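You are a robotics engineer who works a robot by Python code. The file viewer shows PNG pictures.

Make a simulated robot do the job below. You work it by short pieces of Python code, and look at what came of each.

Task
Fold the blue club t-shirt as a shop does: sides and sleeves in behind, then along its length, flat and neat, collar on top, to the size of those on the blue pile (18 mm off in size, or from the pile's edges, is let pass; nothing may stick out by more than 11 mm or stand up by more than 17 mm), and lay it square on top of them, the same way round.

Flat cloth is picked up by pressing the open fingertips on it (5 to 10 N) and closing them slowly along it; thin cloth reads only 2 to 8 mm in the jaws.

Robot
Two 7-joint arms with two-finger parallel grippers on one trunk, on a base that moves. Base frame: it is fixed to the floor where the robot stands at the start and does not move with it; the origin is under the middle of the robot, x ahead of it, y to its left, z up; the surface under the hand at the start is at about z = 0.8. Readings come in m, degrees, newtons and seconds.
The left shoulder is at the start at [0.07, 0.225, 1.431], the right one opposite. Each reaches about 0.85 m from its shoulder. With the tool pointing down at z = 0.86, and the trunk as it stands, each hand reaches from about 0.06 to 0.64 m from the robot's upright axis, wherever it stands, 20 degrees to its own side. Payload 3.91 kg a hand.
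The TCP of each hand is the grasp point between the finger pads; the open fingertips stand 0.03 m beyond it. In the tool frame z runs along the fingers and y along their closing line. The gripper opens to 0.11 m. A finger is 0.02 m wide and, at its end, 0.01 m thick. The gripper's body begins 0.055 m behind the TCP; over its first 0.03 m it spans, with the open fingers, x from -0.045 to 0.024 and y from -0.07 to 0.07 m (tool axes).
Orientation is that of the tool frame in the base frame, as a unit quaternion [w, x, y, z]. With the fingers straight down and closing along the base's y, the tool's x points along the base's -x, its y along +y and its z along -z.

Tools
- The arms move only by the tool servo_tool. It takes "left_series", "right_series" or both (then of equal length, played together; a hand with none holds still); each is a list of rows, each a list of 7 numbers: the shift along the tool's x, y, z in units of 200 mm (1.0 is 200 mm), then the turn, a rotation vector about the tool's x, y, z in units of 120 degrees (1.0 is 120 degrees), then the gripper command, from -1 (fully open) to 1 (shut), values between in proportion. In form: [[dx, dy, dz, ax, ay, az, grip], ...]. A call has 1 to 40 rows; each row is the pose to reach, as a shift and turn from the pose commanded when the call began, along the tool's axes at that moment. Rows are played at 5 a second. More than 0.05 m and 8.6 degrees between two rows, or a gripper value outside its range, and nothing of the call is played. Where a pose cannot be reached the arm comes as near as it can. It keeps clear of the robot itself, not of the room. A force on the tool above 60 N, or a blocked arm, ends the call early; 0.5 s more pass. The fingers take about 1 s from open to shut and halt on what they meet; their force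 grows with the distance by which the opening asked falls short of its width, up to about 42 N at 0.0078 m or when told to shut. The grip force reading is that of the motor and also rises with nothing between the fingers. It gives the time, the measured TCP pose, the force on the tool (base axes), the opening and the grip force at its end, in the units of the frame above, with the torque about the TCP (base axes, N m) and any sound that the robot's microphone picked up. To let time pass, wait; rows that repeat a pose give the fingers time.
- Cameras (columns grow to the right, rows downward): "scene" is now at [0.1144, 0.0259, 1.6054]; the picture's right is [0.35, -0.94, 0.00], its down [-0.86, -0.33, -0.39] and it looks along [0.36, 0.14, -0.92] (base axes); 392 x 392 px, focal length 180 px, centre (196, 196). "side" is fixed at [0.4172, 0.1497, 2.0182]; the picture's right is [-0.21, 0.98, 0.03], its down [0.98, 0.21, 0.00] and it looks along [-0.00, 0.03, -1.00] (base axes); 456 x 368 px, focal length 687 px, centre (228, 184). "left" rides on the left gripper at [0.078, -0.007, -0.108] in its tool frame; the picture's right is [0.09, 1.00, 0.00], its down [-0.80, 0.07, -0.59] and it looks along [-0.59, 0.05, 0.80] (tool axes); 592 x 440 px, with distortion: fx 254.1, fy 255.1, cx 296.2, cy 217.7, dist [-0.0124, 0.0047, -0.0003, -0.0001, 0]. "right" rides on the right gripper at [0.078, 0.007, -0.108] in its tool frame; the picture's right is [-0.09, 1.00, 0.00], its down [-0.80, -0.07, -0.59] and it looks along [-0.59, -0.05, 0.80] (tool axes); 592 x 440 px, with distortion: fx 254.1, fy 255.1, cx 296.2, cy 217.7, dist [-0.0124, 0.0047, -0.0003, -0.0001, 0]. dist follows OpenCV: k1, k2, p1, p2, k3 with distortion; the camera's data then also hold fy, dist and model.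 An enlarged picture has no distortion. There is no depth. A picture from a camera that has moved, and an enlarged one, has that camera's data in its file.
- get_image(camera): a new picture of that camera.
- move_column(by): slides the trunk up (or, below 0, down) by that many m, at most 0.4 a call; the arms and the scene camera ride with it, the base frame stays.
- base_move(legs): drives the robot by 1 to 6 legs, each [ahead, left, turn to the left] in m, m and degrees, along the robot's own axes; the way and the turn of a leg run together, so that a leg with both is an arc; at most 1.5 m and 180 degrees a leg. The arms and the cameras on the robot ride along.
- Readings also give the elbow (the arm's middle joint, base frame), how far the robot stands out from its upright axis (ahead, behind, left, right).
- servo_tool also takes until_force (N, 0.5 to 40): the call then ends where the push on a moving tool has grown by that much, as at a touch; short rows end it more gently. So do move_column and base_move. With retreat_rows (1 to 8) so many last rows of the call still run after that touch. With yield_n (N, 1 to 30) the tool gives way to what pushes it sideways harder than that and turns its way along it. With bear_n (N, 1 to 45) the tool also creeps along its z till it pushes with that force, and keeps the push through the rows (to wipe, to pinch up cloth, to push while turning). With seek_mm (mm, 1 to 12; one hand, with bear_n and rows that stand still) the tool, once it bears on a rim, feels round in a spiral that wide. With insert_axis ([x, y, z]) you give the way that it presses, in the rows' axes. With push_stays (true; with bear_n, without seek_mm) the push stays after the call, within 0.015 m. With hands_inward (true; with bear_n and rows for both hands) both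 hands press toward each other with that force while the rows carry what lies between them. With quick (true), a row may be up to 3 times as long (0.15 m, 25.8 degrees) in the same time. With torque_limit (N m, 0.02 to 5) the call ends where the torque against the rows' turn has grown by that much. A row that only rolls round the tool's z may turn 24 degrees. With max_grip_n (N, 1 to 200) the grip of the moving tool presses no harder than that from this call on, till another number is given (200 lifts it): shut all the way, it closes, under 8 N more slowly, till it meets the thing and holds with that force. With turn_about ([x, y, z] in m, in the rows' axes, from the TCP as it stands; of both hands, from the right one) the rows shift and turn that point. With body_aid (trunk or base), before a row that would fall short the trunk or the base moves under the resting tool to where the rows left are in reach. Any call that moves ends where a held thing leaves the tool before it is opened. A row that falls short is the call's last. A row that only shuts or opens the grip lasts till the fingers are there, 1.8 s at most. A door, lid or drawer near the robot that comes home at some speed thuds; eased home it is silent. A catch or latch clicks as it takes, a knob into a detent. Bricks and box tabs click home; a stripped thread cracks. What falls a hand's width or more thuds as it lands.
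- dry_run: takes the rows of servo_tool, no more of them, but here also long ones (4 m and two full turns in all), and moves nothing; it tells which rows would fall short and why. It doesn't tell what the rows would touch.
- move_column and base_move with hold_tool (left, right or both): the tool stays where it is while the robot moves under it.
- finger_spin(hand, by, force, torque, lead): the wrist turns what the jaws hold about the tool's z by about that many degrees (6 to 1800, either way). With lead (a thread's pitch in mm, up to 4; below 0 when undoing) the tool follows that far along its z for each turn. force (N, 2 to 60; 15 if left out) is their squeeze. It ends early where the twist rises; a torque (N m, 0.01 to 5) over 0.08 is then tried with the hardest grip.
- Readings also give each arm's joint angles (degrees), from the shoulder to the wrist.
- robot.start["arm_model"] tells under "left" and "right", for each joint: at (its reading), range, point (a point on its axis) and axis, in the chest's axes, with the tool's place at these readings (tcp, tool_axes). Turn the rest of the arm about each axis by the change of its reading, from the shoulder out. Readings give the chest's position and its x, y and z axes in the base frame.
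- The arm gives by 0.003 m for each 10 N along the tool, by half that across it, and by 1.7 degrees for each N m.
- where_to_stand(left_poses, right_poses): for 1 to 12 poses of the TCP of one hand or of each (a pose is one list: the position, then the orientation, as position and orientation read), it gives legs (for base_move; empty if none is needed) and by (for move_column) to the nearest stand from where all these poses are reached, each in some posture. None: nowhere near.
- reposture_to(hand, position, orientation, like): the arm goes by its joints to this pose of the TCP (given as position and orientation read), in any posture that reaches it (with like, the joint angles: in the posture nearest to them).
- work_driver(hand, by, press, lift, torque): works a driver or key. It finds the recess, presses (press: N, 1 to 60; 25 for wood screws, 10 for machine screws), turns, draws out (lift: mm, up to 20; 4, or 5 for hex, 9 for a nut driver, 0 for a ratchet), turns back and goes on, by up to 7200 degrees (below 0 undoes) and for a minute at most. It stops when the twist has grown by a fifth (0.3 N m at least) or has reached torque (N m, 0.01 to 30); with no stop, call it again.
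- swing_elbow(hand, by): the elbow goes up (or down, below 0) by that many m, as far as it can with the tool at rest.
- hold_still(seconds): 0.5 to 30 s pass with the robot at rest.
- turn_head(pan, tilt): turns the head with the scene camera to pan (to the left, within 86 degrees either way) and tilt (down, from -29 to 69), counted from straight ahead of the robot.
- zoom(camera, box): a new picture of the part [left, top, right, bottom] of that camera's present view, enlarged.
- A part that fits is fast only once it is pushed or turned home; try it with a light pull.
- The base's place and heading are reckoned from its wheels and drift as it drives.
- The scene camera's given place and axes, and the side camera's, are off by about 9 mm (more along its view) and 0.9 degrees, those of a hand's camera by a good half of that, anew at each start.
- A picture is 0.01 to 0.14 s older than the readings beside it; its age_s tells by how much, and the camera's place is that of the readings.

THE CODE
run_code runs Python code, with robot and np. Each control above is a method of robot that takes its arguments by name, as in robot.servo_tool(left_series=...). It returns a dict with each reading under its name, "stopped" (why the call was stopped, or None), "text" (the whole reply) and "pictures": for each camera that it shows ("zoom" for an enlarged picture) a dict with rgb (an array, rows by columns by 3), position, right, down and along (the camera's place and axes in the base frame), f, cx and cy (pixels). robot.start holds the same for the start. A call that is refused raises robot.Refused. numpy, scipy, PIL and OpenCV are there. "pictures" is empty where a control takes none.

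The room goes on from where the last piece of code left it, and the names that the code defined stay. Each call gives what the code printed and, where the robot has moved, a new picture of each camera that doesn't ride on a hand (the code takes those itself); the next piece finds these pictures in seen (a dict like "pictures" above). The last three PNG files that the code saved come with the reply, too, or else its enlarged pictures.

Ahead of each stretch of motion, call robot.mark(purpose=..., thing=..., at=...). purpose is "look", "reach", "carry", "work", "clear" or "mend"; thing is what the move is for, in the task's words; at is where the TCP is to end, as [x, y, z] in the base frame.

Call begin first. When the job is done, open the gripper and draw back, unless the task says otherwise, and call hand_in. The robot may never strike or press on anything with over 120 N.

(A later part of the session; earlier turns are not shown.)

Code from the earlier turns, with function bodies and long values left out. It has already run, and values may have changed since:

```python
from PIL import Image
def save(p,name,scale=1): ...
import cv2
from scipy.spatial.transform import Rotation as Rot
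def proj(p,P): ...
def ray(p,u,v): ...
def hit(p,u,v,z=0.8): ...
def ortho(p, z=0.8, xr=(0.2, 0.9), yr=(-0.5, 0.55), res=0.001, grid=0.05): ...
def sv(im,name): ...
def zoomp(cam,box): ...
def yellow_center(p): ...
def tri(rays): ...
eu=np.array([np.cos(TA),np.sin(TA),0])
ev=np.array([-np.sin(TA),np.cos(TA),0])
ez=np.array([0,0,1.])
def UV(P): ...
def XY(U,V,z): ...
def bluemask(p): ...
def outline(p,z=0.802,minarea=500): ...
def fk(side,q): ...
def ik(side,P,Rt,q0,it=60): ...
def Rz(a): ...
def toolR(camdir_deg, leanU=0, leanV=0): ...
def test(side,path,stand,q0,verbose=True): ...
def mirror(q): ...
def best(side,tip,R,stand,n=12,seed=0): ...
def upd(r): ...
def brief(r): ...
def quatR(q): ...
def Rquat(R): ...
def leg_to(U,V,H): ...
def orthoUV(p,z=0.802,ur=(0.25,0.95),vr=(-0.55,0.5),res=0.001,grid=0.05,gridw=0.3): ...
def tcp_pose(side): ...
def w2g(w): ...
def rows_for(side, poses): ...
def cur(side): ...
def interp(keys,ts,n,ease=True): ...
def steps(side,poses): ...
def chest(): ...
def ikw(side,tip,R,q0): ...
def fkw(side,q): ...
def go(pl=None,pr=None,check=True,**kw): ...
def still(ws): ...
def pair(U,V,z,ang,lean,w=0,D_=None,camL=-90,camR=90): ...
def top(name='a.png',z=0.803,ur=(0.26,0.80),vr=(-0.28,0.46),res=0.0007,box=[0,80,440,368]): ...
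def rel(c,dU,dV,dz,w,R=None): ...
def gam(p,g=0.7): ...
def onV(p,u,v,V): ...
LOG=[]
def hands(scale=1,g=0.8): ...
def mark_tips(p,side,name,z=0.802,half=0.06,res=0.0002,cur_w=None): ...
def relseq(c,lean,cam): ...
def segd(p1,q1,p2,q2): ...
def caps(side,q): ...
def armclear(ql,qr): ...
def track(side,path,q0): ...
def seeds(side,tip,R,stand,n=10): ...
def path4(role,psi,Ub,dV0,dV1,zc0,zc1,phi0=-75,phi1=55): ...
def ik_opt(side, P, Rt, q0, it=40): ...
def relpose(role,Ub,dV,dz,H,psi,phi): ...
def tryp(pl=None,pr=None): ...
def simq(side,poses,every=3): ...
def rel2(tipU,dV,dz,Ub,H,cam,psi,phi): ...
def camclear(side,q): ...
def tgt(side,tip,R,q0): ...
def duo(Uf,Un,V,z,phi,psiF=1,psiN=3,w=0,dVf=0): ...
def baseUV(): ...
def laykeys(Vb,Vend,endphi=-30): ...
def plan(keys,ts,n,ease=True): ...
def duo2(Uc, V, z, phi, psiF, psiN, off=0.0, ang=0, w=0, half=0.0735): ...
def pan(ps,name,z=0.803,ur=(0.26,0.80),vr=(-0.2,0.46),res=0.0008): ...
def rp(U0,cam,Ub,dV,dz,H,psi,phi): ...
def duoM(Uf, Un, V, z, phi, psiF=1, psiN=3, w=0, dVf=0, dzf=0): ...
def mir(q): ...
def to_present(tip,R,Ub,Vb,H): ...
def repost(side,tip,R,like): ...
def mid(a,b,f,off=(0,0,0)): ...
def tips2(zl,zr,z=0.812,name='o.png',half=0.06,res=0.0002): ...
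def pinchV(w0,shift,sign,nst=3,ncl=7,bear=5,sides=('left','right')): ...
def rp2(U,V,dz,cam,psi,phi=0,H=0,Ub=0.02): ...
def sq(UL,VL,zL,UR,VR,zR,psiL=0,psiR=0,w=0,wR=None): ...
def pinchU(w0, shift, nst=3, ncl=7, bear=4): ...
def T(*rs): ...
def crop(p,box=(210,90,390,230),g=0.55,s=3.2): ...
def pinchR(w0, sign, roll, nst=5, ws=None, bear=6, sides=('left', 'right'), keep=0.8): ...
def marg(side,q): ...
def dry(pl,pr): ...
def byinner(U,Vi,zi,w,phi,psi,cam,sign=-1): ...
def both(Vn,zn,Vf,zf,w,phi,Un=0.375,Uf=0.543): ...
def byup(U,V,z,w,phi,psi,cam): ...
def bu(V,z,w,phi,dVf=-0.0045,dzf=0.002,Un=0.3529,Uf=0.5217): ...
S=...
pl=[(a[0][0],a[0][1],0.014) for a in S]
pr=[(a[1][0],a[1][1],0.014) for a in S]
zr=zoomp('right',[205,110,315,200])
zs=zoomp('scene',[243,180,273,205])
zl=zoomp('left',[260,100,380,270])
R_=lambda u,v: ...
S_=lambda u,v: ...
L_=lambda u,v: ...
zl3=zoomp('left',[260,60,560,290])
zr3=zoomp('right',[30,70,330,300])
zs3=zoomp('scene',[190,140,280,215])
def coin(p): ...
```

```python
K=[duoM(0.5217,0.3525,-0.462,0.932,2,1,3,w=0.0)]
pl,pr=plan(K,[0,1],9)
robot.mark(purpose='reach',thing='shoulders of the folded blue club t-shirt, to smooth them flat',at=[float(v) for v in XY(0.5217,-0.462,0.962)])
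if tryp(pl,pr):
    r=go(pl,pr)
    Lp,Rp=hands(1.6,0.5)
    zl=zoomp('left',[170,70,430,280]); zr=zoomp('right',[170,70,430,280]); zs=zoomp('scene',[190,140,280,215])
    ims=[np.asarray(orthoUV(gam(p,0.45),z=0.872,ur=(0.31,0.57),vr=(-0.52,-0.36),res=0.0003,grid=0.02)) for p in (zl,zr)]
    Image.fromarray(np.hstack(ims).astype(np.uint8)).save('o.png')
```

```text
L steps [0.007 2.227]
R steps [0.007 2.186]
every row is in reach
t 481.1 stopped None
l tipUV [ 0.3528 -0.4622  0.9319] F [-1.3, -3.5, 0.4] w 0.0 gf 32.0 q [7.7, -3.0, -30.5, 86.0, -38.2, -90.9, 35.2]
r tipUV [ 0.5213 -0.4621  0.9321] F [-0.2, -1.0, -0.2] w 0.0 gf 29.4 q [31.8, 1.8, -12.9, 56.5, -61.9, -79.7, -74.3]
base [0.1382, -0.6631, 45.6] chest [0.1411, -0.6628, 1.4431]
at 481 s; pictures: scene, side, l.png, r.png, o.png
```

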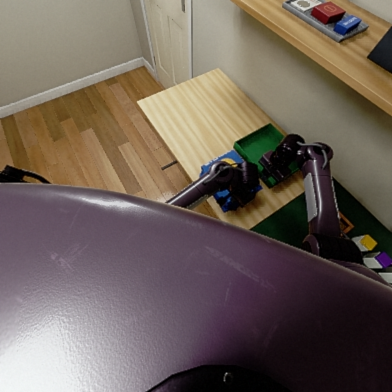

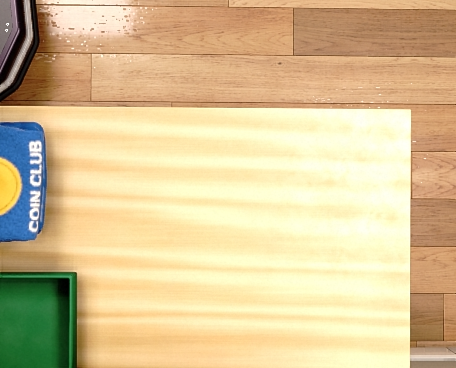

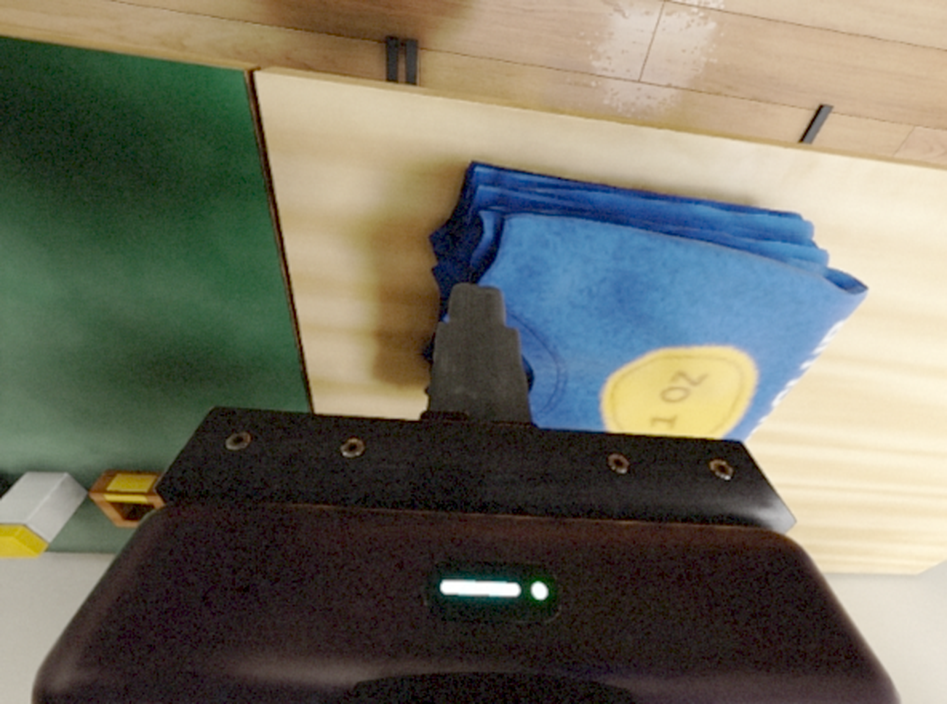

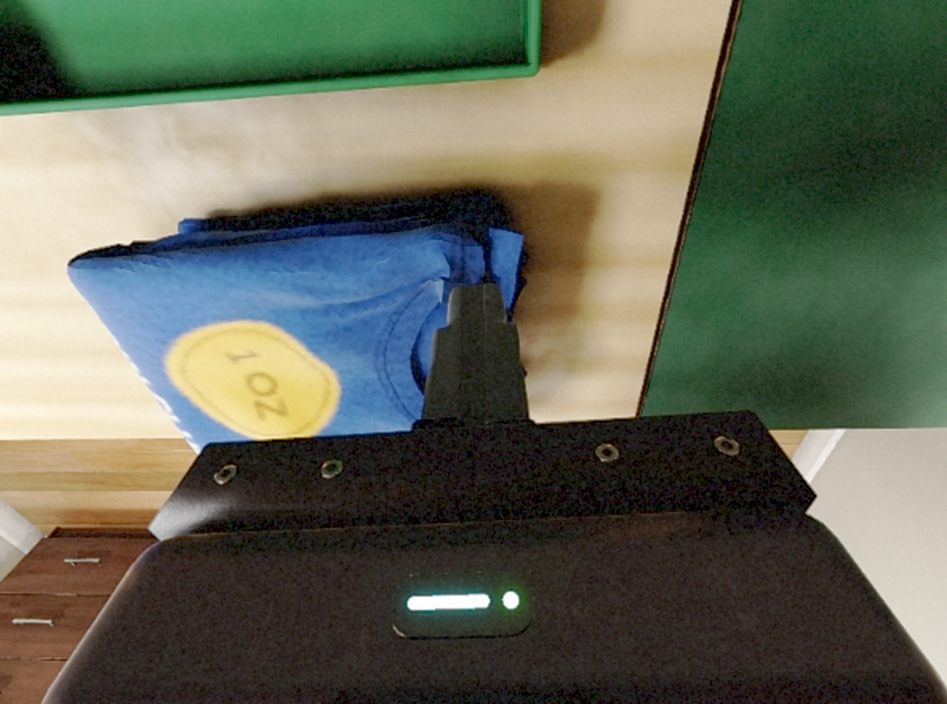

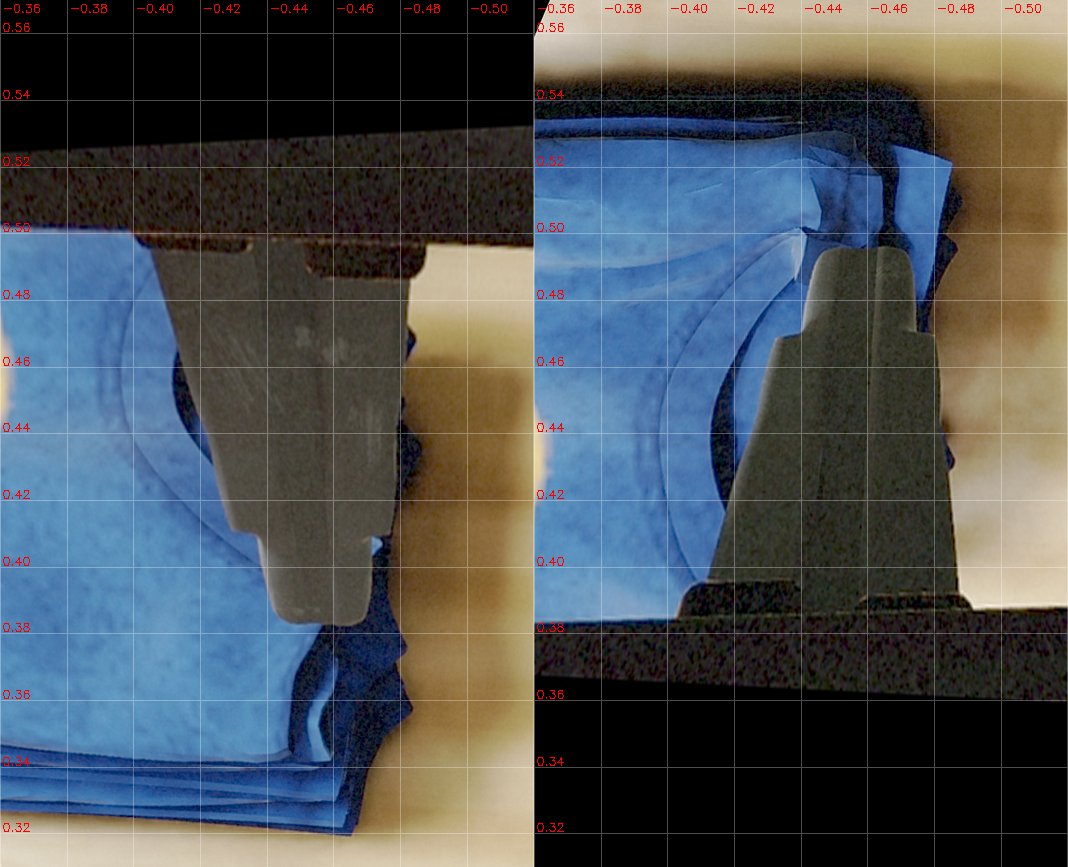

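```python
A=LOG[-2]; B=LOG[-1]
print(A[2]['time_s'],B[2]['time_s'])
def big(p,box,g=0.5,s=4):
    im=gam(p,g)['rgb'][box[1]:box[3],box[0]:box[2]].astype(np.uint8); im=cv2.resize(im,None,fx=s,fy=s,interpolation=cv2.INTER_CUBIC)
    return im
zlB=zoomp('left',[255,85,555,285]); zrB=zoomp('right',[35,100,335,290])
save(gam(zlB,0.45),'l.png',2); save(gam(zrB,0.45),'r.png',2)
zt=zoomp('side',[0,100,110,260]); save(gam(zt,0.7),'t.png',2)
```

```text
478.8 481.1
at 481 s; pictures: l.png, r.png, t.png
```

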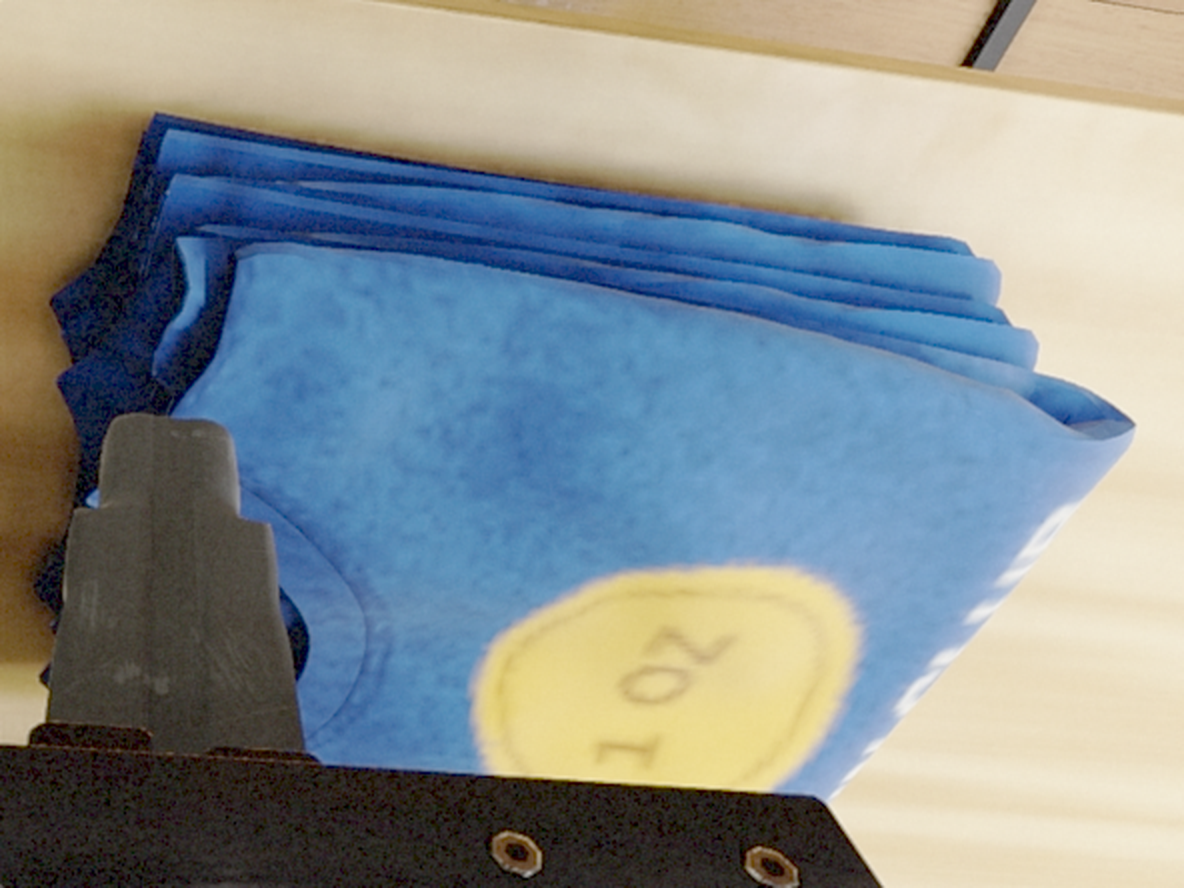

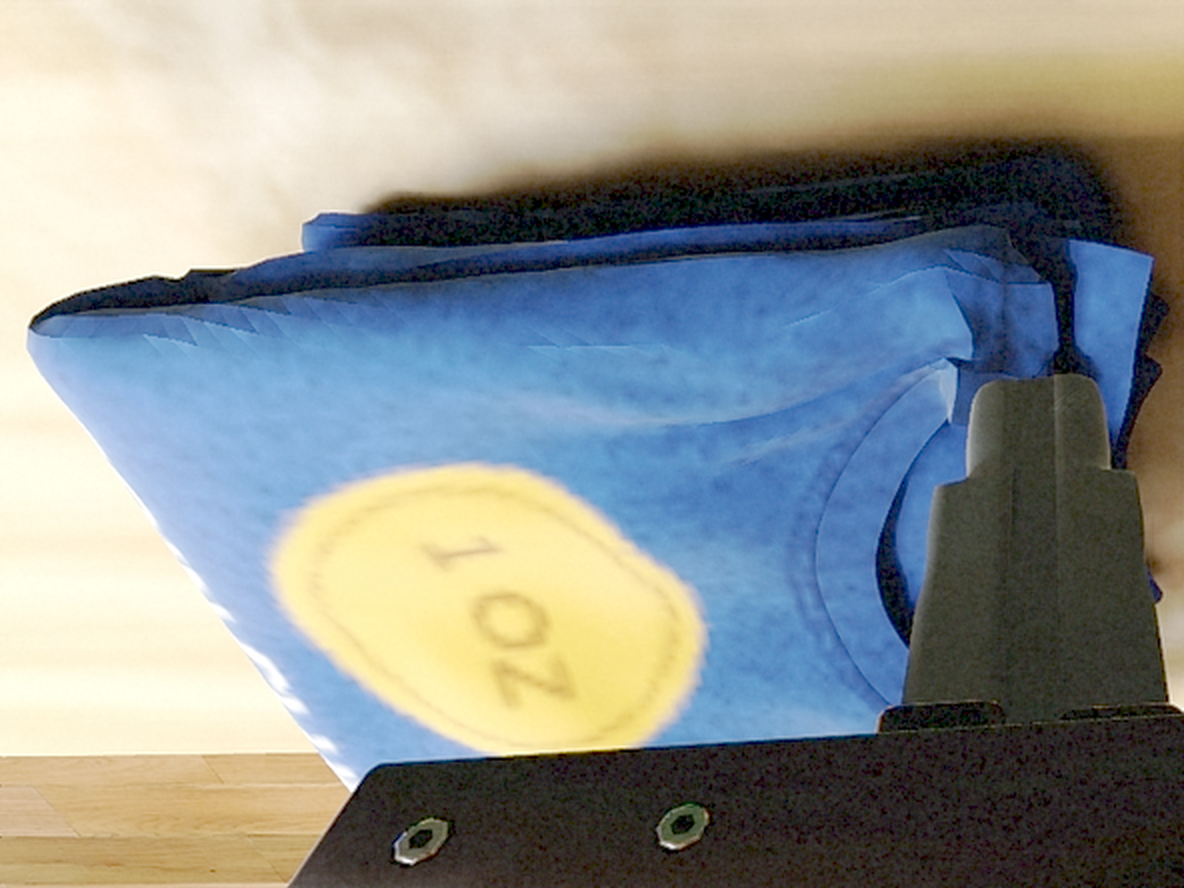

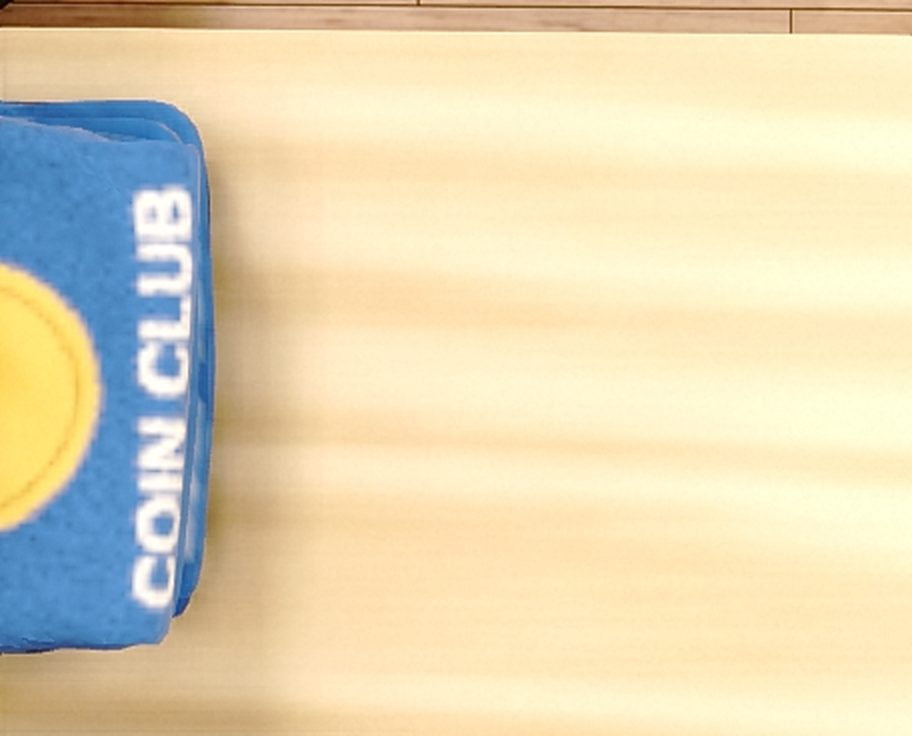

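```python
from scipy.optimize import least_squares
def corr(p,x):
    q=dict(p); M=np.column_stack([p['right'],p['down'],p['along']]); M2=M@Rot.from_rotvec(x[:3]).as_matrix()
    q['right'],q['down'],q['along']=M2.T; q['position']=np.asarray(p['position'])+M@x[3:]; return q
V_={'Al':(zl3,1.7,0),'Ar':(zr3,1.7,1),'Bl':(zlB,2,0),'Br':(zrB,2,1),'S':(zs3,2.4,2),'Afl':(A[0],1.6,0),'Bfl':(B[0],1.6,0),'Afr':(A[1],1.6,1),'Bfr':(B[1],1.6,1)}
OBS={'O':dict(Al=(522,505),Ar=(473,460),Bl=(655,683),Br=(508,620),S=(383,382)),
'one':dict(Al=(507,555),Ar=(432,404),Bl=(624,751),Br=(460,550),S=(422,350)),
'Z':dict(Al=(555,465),Ar=(485,507),Bl=(700,643),Br=(533,682),S=(348,400)),
'near fold':dict(Al=(793,274),Bl=(1135,425),S=(115,356)),
'far fold':dict(Ar=(202,222),Br=(31,325)),
'pile hem0':dict(Al=(124,129),Bl=(156,113)),'pile hem0b':dict(Al=(156,141),Bl=(165,130)),'pile hem1':dict(Al=(185,177),Bl=(173,174)),
'near hem':dict(Al=(216,228),Bl=(177,238)),'near sh':dict(Al=(270,236),Bl=(236,256)),'pile tip0':dict(Al=(47,292),Bl=(50,301)),
'far hem':dict(Ar=(879,256),Br=(1153,257),S=(762,582)),'far sh':dict(Ar=(793,265),Br=(1052,285)),'ridge':dict(Ar=(716,316),Br=(949,360),S=(689,508)),
'pile fold top near':dict(Al=(724,225),Bl=(1035,336)),'pile fold bot near':dict(Al=(689,180),Bl=(999,266)),'pile fold bot far':dict(Ar=(404,175),Br=(304,226)),
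'table':dict(Afl=(246,83),Bfl=(254,70)),'tray':dict(Afr=(490,78),Bfr=(536,72))}
def rays_of(o,X): return [ray(corr(V_[k][0],X[6*V_[k][2]:6*V_[k][2]+6]),uv[0]/V_[k][1],uv[1]/V_[k][1]) for k,uv in o.items()]
def res(X):
    out=[]
    for nm,o in OBS.items():
        rs=rays_of(o,X); P,e=tri(rs)
        for o_,d in rs: out+=list(np.cross(P-o_,d)/np.linalg.norm(P-o_)/0.003)
        if nm=='table': out.append((P[2]-0.8005)/0.002)
        if nm=='pile hem0': out.append((P[2]-0.803)/0.003)
    # fingertips, shut: camera-side edge of the tips
    for side,k,uv in (('left','Bfl',(476,284)),('right','Bfr',(478,283))):
        st=B[2]; R=quatR(st[side+'_orientation']); Pt=np.array(st[side+'_position'])+R@np.array([0.0085,0,0.029])
        o_,d=rays_of({k:uv},X)[0]; out+=list(np.cross(Pt-o_,d)/0.0015)
    out+=list(X/np.r_[[0.01]*3,[0.004]*3,[0.01]*3,[0.004]*3,[0.016]*3,[0.008]*3])
    return np.array(out)
sol=least_squares(res,np.zeros(18),loss='soft_l1'); XC=sol.x
print(np.round(np.degrees(XC.reshape(3,6)[:,:3]),2),np.round(XC.reshape(3,6)[:,3:]*1000,1),sol.cost)
for nm,o in OBS.items(): print('%-20s'%nm,end=''); T(*rays_of(o,XC))
```

```text
[[ 0.26  0.51 -0.6 ]
 [-0.1  -0.74 -0.12]
 [-0.2  -0.33 -0.71]] [[-0.7 -0.7 -5.9]
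 [-0.7 -2.3 -1.3]
 [-1.4 -0.8 11.5]] 11.843662405693816
O                   [ 0.4457 -0.3155  0.8833] [0.0008 0.001  0.0008 0.0008 0.0008]
one                 [ 0.4701 -0.3137  0.886 ] [0.0001 0.0008 0.0013 0.0004 0.0009]
Z                   [ 0.4257 -0.3144  0.8865] [0.0006 0.0011 0.0011 0.0004 0.0007]
near fold           [ 0.3594 -0.233   0.8776] [0.0007 0.0008 0.0007]
far fold            [ 0.5358 -0.2559  0.8933] [0.0001 0.0001]
pile hem0           [ 0.3334 -0.4619  0.8026] [0.0002 0.0002]
pile hem0b          [ 0.3305 -0.4606  0.826 ] [0.0001 0.0001]
pile hem1           [ 0.3343 -0.4591  0.8456] [0.0001 0.0001]
near hem            [ 0.3402 -0.4584  0.8674] [0.0001 0.0001]
near sh             [ 0.3395 -0.4469  0.876 ] [0.0001 0.0001]
pile tip0           [ 0.3831 -0.4865  0.809 ] [0.0001 0.0001]
far hem             [ 0.524  -0.4821  0.8716] [0.0002 0.0002 0.    ]
far sh              [ 0.5239 -0.4616  0.8809] [0.0006 0.0006]
ridge               [ 0.5123 -0.4403  0.8887] [0.0002 0.0004 0.0006]
pile fold top near  [ 0.3484 -0.2532  0.859 ] [0.0004 0.0004]
pile fold bot near  [ 0.3399 -0.2525  0.8376] [0.0002 0.0002]
pile fold bot far   [ 0.5296 -0.2592  0.8165] [0. 0.]
table               [ 0.2992 -0.5836  0.8025] [0.0005 0.0005]
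tray                [ 0.5917 -0.4907  0.8495] [0.0008 0.0008]
at 481 s; pictures: none, as the robot has not moved
```

```python
def cL(p): return corr(p,XC[0:6])
def cR(p): return corr(p,XC[6:12])
def cS(p): return corr(p,XC[12:18])
def collar_view(name='o.png',z=0.872):
    zl=zoomp('left',[170,60,430,270]); zr=zoomp('right',[170,60,430,270])
    a=np.asarray(orthoUV(cL(gam(zl,0.45)),z=z,ur=(0.31,0.43),vr=(-0.51,-0.39),res=0.0002,grid=0.01)); b=np.asarray(orthoUV(cR(gam(zr,0.42)),z=z,ur=(0.44,0.56),vr=(-0.51,-0.39),res=0.0002,grid=0.01))
    n=min(len(a),len(b)); Image.fromarray(np.hstack([a[:n],b[:n]]).astype(np.uint8)).save(name); return zl,zr
def fold_view(name='t.png'):
    zt=zoomp('side',[0,100,110,260]); sv(orthoUV(gam(zt,0.7),z=0.878,ur=(0.32,0.56),vr=(-0.285,-0.19),res=0.0003,grid=0.01),name); return zt
ZT0=fold_view('t0.png')
K=[duoM(0.516,0.364,-0.432,0.912,2,1,3,dVf=-0.006),duoM(0.515,0.365,-0.426,0.880,2,1,2,dVf=-0.012,dzf=0.004)]
pl,pr=plan(K,[0,1,2],9)
robot.mark(purpose='work',thing='shoulders of the folded blue club t-shirt: smooth them flat over the hem',at=[float(v) for v in XY(0.515,-0.45,0.905)])
if tryp(pl,pr):
    r=go(pl,pr)
    cl,cr=cur('left'),cur('right')
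    ds=[0]*5+[0.0015,0.003,0.005,0.007,0.007]
    r=go([rel(cl,0,-d,0,0) for d in ds],[rel(cr,0,-d,0,0) for d in ds],check=False,bear_n=3)
    collar_view(); ZT1=fold_view('t1.png')
```

```text
L steps [0.011 0.246]
R steps [0.01  0.064]
every row is in reach
t 484.0 stopped None
l tipUV [ 0.365  -0.4269  0.8801] F [-0.5, -0.4, 0.3] w 0.0 gf 32.7 q [13.8, -0.2, -31.8, 73.2, -35.2, -81.0, 32.6]
r tipUV [ 0.515  -0.4375  0.8846] F [0.7, 0.0, 1.3] w 0.0 gf 29.8 q [35.8, 2.1, -25.5, 45.1, -47.8, -68.0, -79.7]
base [0.1382, -0.6632, 45.7] chest [0.1412, -0.6625, 1.4431]
t 486.3 stopped None
l tipUV [ 0.3654 -0.4333  0.8742] F [0.6, -0.3, 0.8] w 0.0 gf 31.9 q [14.2, -0.2, -33.5, 72.1, -34.1, -79.9, 33.0]
r tipUV [ 0.5154 -0.4445  0.8795] F [0.0, 0.6, 1.2] w 0.0 gf 29.1 q [35.1, 2.9, -25.8, 45.7, -47.9, -67.3, -79.7]
base [0.1382, -0.6631, 45.7] chest [0.1412, -0.6625, 1.4431]
at 486 s; pictures: scene, side, t0.png, o.png, t1.png
```

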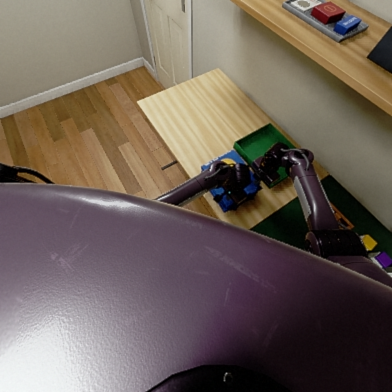

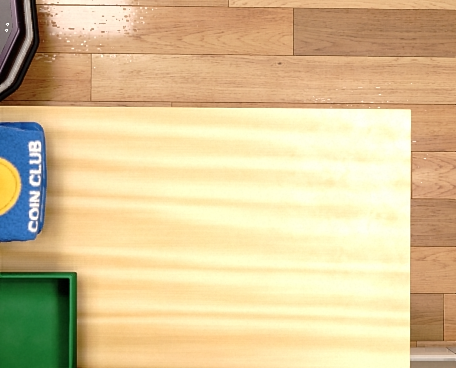

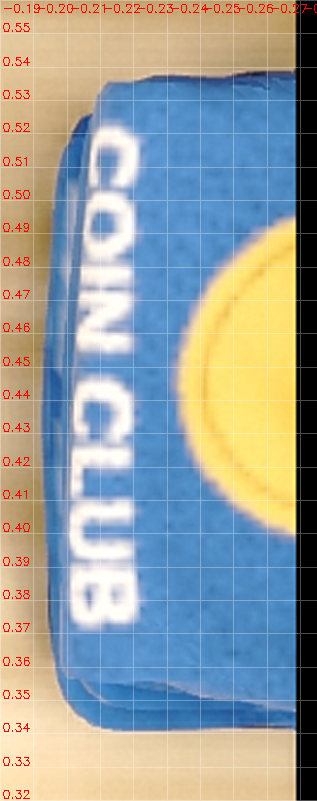

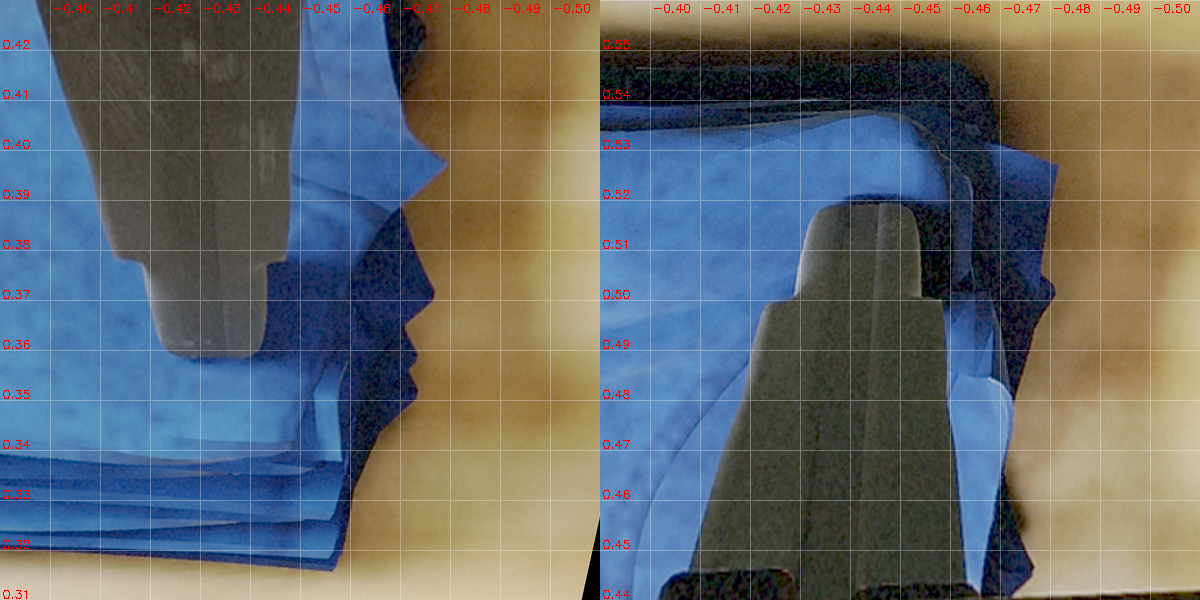

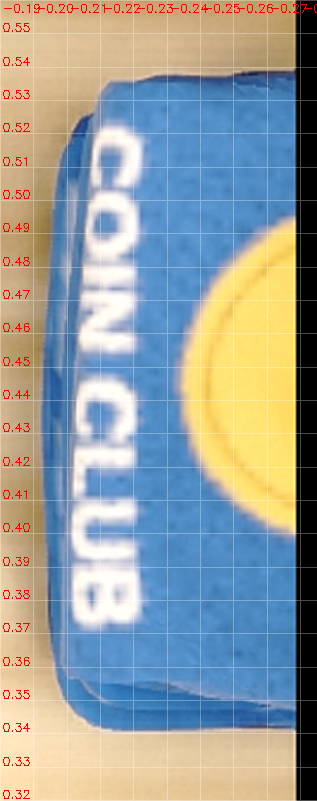

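```python
cl,cr=cur('left'),cur('right')
ds=[0]*5+[0.001,0.002,0.0035,0.005,0.006,0.007,0.007]
r=go([rel(cl,0,-d,0,0) for d in ds],[rel(cr,0,-d,0,0) for d in ds],check=False,bear_n=5)
print(r['text'][:120]); collar_view(); ZT1=fold_view('t1.png')
```

```text
t 489.1 stopped None
l tipUV [ 0.3657 -0.4388  0.8699] F [0.5, 2.8, 4.7] w 0.0 gf 32.0 q [14.5, -0.2, -35.2, 71.2, -32.8, -79.1, 33.4]
r tipUV [ 0.5154 -0.4506  0.8709] F [-0.6, 0.9, 4.0] w 0.0 gf 29.5 q [34.6, 3.7, -26.6, 45.3, -47.1, -65.7, -80.3]
base [0.1382, -0.6631, 45.7] chest [0.1402, -0.6625, 1.4431]
time_s: 489.1
left_position: [0.4483, -0.3541, 0.8999]
left_orientation: [0.018, -0.106, 0.994, 0.02]
left_ft_force: [0.
at 492 s; pictures: scene, side, o.png, t1.png
```

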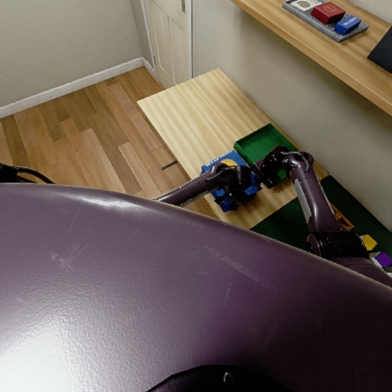

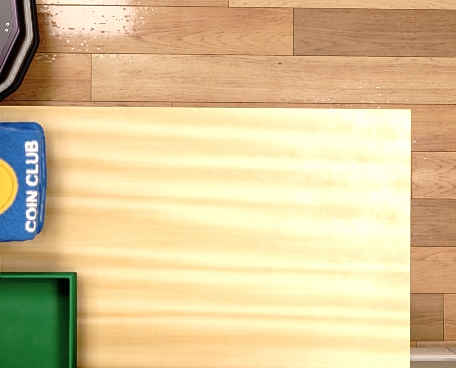

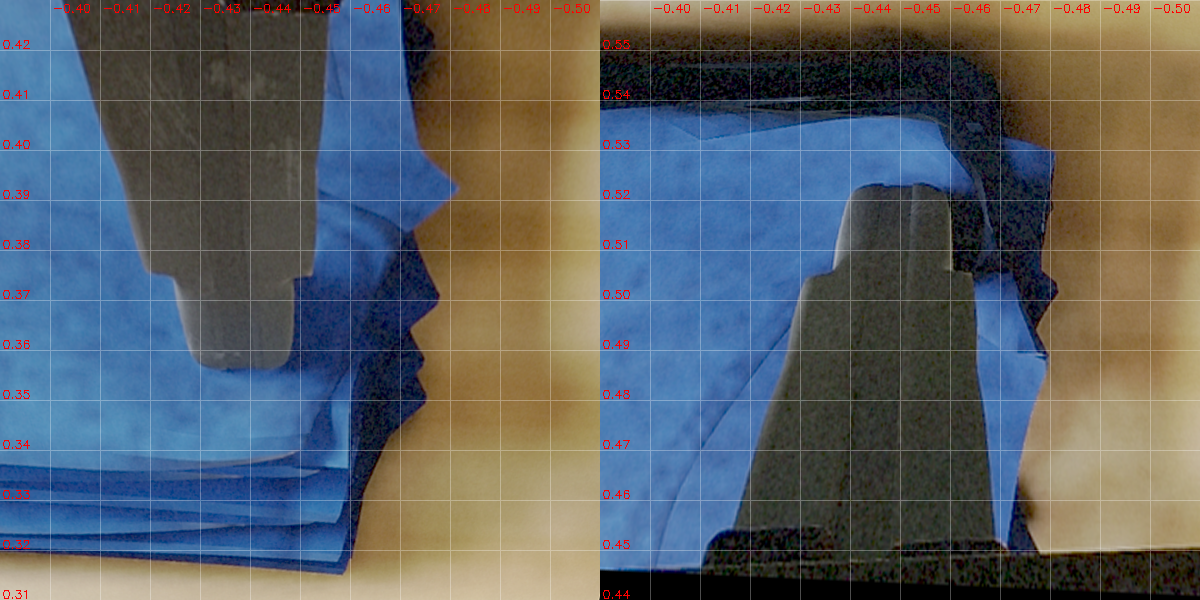

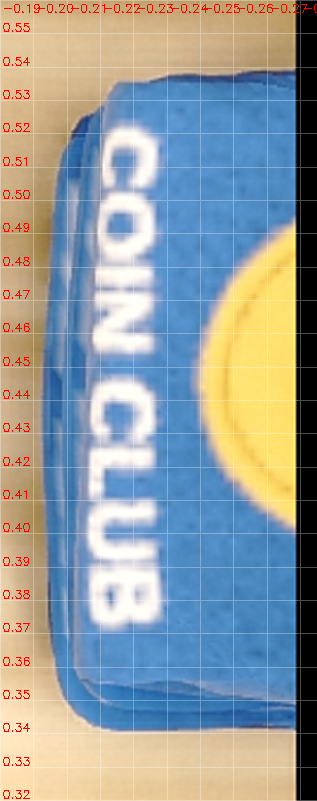

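```python
cl,cr=cur('left'),cur('right')
f=[0,0.12,0.28,0.45,0.62,0.8,0.93,1,1]
r=go([rel(cl,0,-0.0045*d,0,0) for d in f],[rel(cr,0,-0.0095*d,0,0) for d in f],check=False,bear_n=5)
collar_view(); ZT1=fold_view('t1.png')
```

```text
t 494.9 stopped None
l tipUV [ 0.3659 -0.4427  0.8697] F [-1.2, 2.5, 3.9] w 0.0 gf 32.8 q [14.5, -0.4, -35.7, 71.1, -32.5, -79.1, 33.6]
r tipUV [ 0.515  -0.4584  0.8695] F [-1.0, 1.6, 4.3] w 0.0 gf 29.2 q [33.3, 4.7, -26.3, 47.2, -48.1, -65.7, -79.7]
base [0.1382, -0.6631, 45.7] chest [0.1398, -0.6624, 1.4431]
at 497 s; pictures: scene, side, o.png, t1.png
```

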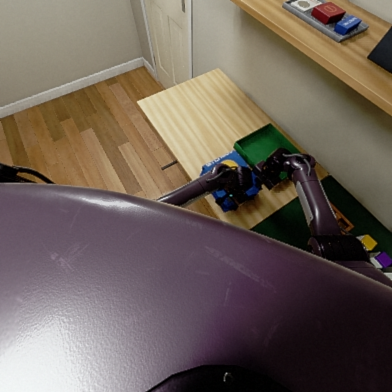

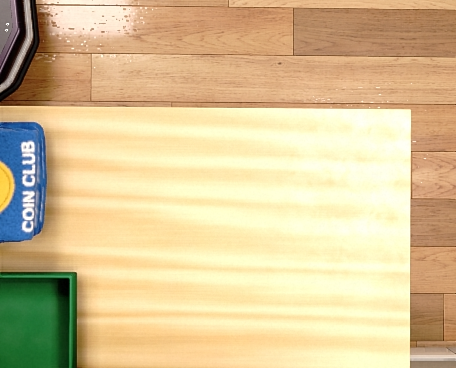

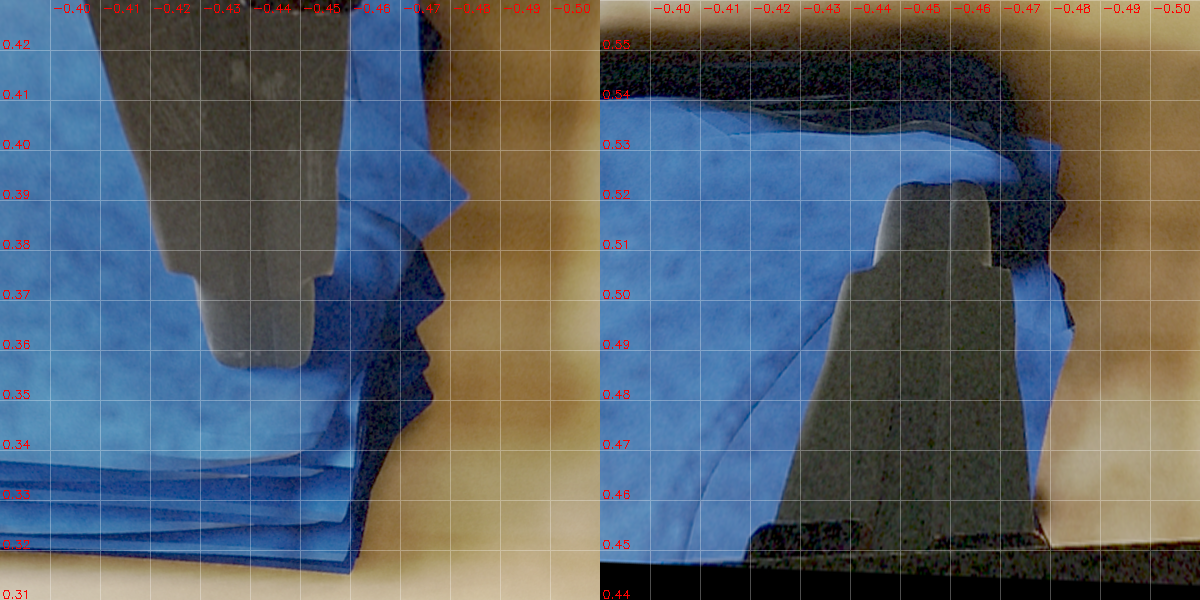

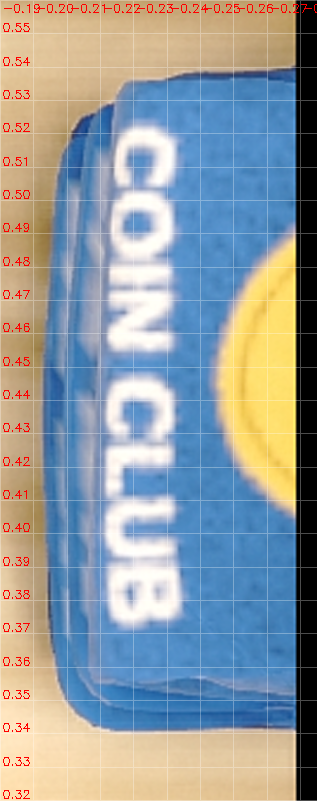

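```python
cl,cr=cur('left'),cur('right')
f=[0.2,0.45,0.7,0.9,1,1]
r=go([rel(cl,0,-0.0015*d,0,0) for d in f],[rel(cr,0.001*d,-0.0055*d,0,0) for d in f],check=False,bear_n=4)
cl,cr=cur('left'),cur('right')
K=[(rel(cl,0,0,0.014,0),rel(cr,0,0,0.014,0)),duoM(0.518,0.362,-0.425,0.935,2,1,3,dVf=0.0)]
pl,pr=plan(K,[0,1,2.6],9)
robot.mark(purpose='clear',thing='folded blue club t-shirt',at=[float(v) for v in XY(0.518,-0.425,0.965)])
r=go(pl,pr)
ZT1=fold_view('t1.png'); Lp,Rp=hands(1.6,0.5); zl,zr=collar_view()
```

```text
t 502.2 stopped None
l tipUV [ 0.3659 -0.4443  0.8697] F [0.5, 2.0, 5.5] w 0.0 gf 32.7 q [14.5, -0.4, -35.9, 71.2, -32.4, -79.1, 33.7]
r tipUV [ 0.5162 -0.464   0.8692] F [-0.9, 1.4, 4.2] w 0.0 gf 29.4 q [32.7, 5.4, -25.9, 48.1, -48.9, -65.8, -79.4]
base [0.1382, -0.6631, 45.7] chest [0.14, -0.6625, 1.4431]
t 505.5 stopped None
l tipUV [ 0.3619 -0.4263  0.9327] F [0.7, -1.4, 0.2] w 0.0 gf 32.6 q [9.7, -3.4, -25.4, 83.8, -38.5, -90.8, 30.4]
r tipUV [ 0.519  -0.427   0.9335] F [0.9, -1.2, -0.8] w 0.0 gf 29.7 q [37.5, -0.2, -18.7, 48.7, -57.2, -76.5, -74.2]
base [0.1382, -0.6631, 45.6] chest [0.1416, -0.6626, 1.4431]
at 505 s; pictures: scene, side, l.png, r.png, o.png
```

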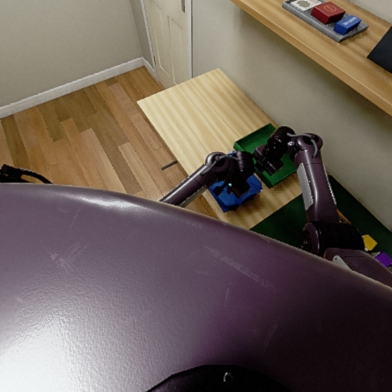

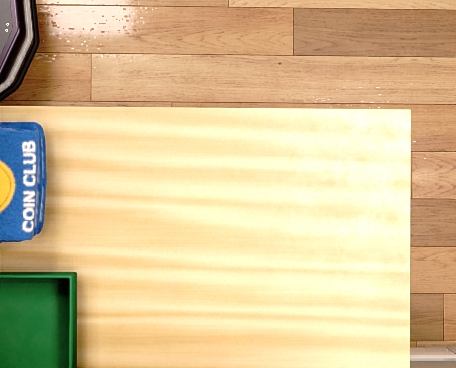

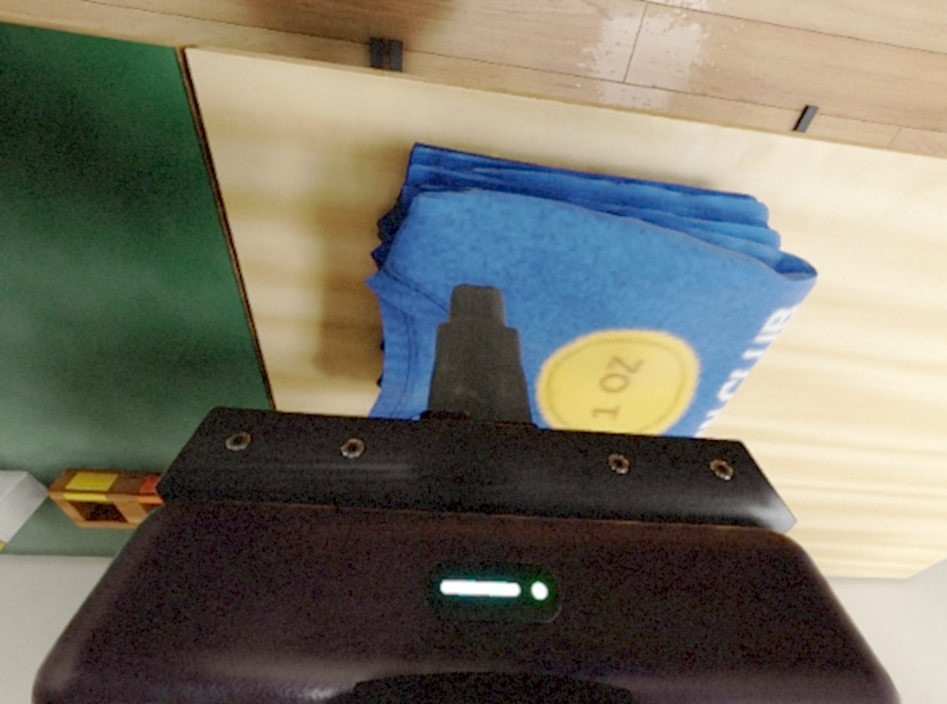

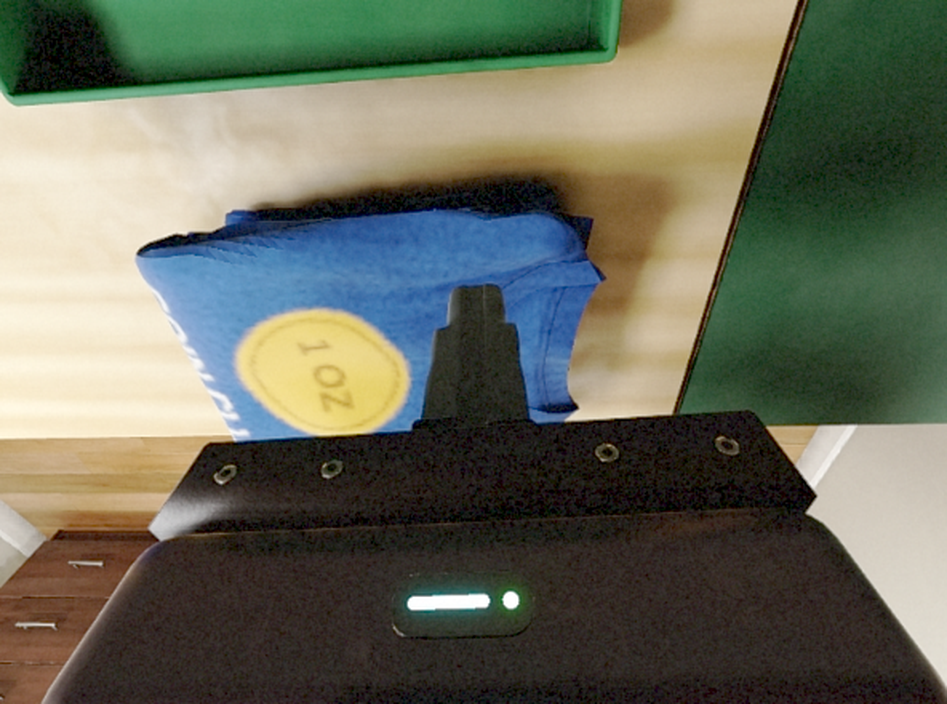

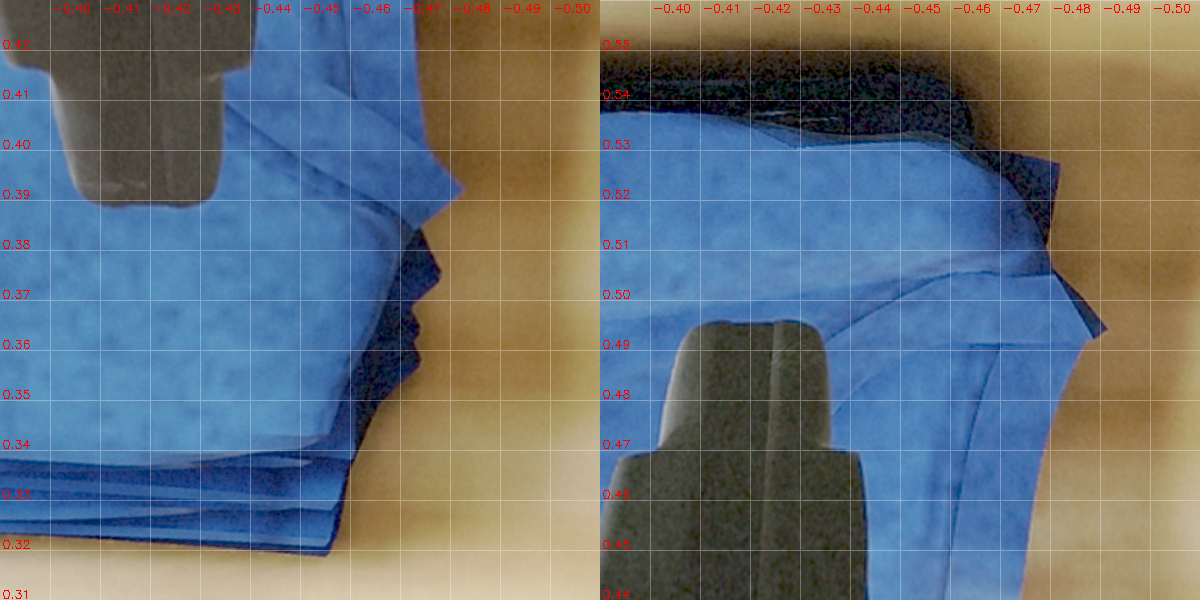

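```python
zlC=zoomp('left',[220,80,520,290]); zrC=zoomp('right',[75,100,390,290])
save(gam(zlC,0.5),'l.png',2); save(gam(zrC,0.5),'r.png',2)
def proj(p,P):
    d=P-np.asarray(p['position']); x=d@np.asarray(p['right']); y=d@np.asarray(p['down']); z=d@np.asarray(p['along'])
    return (p['cx']+p['f']*x/z).astype(np.float32),(p['cy']+p.get('fy',p['f'])*y/z).astype(np.float32)
def sweep(ps,ur=(0.33,0.55),vr=(-0.50,-0.22),res=0.001,zs=np.arange(0.862,0.912,0.001),win=7):
    U,Vv=np.meshgrid(np.arange(ur[1],ur[0],-res),np.arange(vr[1],vr[0],-res),indexing='ij'); sc=[]
    gs=[cv2.GaussianBlur(np.log(p['rgb'].astype(np.float32).sum(2)+20),(0,0),1.0) for p in ps]
    for z in zs:
        P=U[...,None]*eu+Vv[...,None]*ev+z*ez; ims=[]
        for p,g in zip(ps,gs):
            im=cv2.remap(g,*proj(p,P),cv2.INTER_LINEAR,borderMode=cv2.BORDER_REPLICATE); im=im-cv2.GaussianBlur(im,(0,0),3.5)
            ims.append(im/np.sqrt(cv2.GaussianBlur(im*im,(0,0),4)+1e-6))
        sc.append(np.mean([cv2.GaussianBlur(a*b,(0,0),win) for i,a in enumerate(ims) for b in ims[i+1:]],0))
    sc=np.array(sc); return U,Vv,zs[sc.argmax(0)],sc.max(0)
U_,V2,Z_,S2=sweep([cL(zlC),cR(zrC)])
print('   V ',' '.join('%5.2f'%v for v in V2[0,10::15]))
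for i in range(10,220,15): print('%.3f'%U_[i,0],' '.join(('%5.0f'%(1000*(z-0.8)) if s>0.3 else '    .') for z,s in zip(Z_[i,10::15],S2[i,10::15])))
```

```text
V  -0.23 -0.25 -0.26 -0.28 -0.29 -0.31 -0.32 -0.34 -0.35 -0.37 -0.38 -0.40 -0.41 -0.43 -0.44 -0.46 -0.47 -0.49
0.540     .     .     .     .     .     .     .     .     .     .     .     .     .     .     .     .     .     .
0.525     .     .     .     .     .     .     .     .     .     .     .     .     .     .     .   107     .     .
0.510     .     .     .     .     .     .     .     .    67     .    64     .     .     .     .     .     .     .
0.495     .     .     .     .     .    86    84    84    85     .     .     .     .     .     .     .     .     .
0.480   101   101     .     .     .     .     .    99     .     .    93     .     .     .     .     .     .    90
0.465    94    73    94    95    96     .    86     .     .    86    93     .     .     .    81    80     .     .
0.450    65    72    93    89     .     .    84    83     .    81     .     .     .     .    79    80     .     .
0.435    62    73    93    86    87     .    85    84     .    82     .     .     .     .     .    75     .     .
0.420    62    83    92    88    88    65    87    86    85    84     .     .     .     .     .     .     .    97
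0.405    64    95    94     .     .    90    89    88    89     .     .     .     .     .     .    80     .     .
0.390    65     .     .     .     .     .    88     .     .     .     .     .     .     .     .     .     .     .
0.375    65    63     .     .     .     .     .     .     .     .     .     .     .     .     .     .     .     .
0.360     .     .     .     .     .     .     .     .     .     .     .     .     .     .     .     .     .     .
0.345     .     .     .     .     .     .     .     .     .     .     .     .     .     .     .     .     .     .
at 505 s; pictures: l.png, r.png
```

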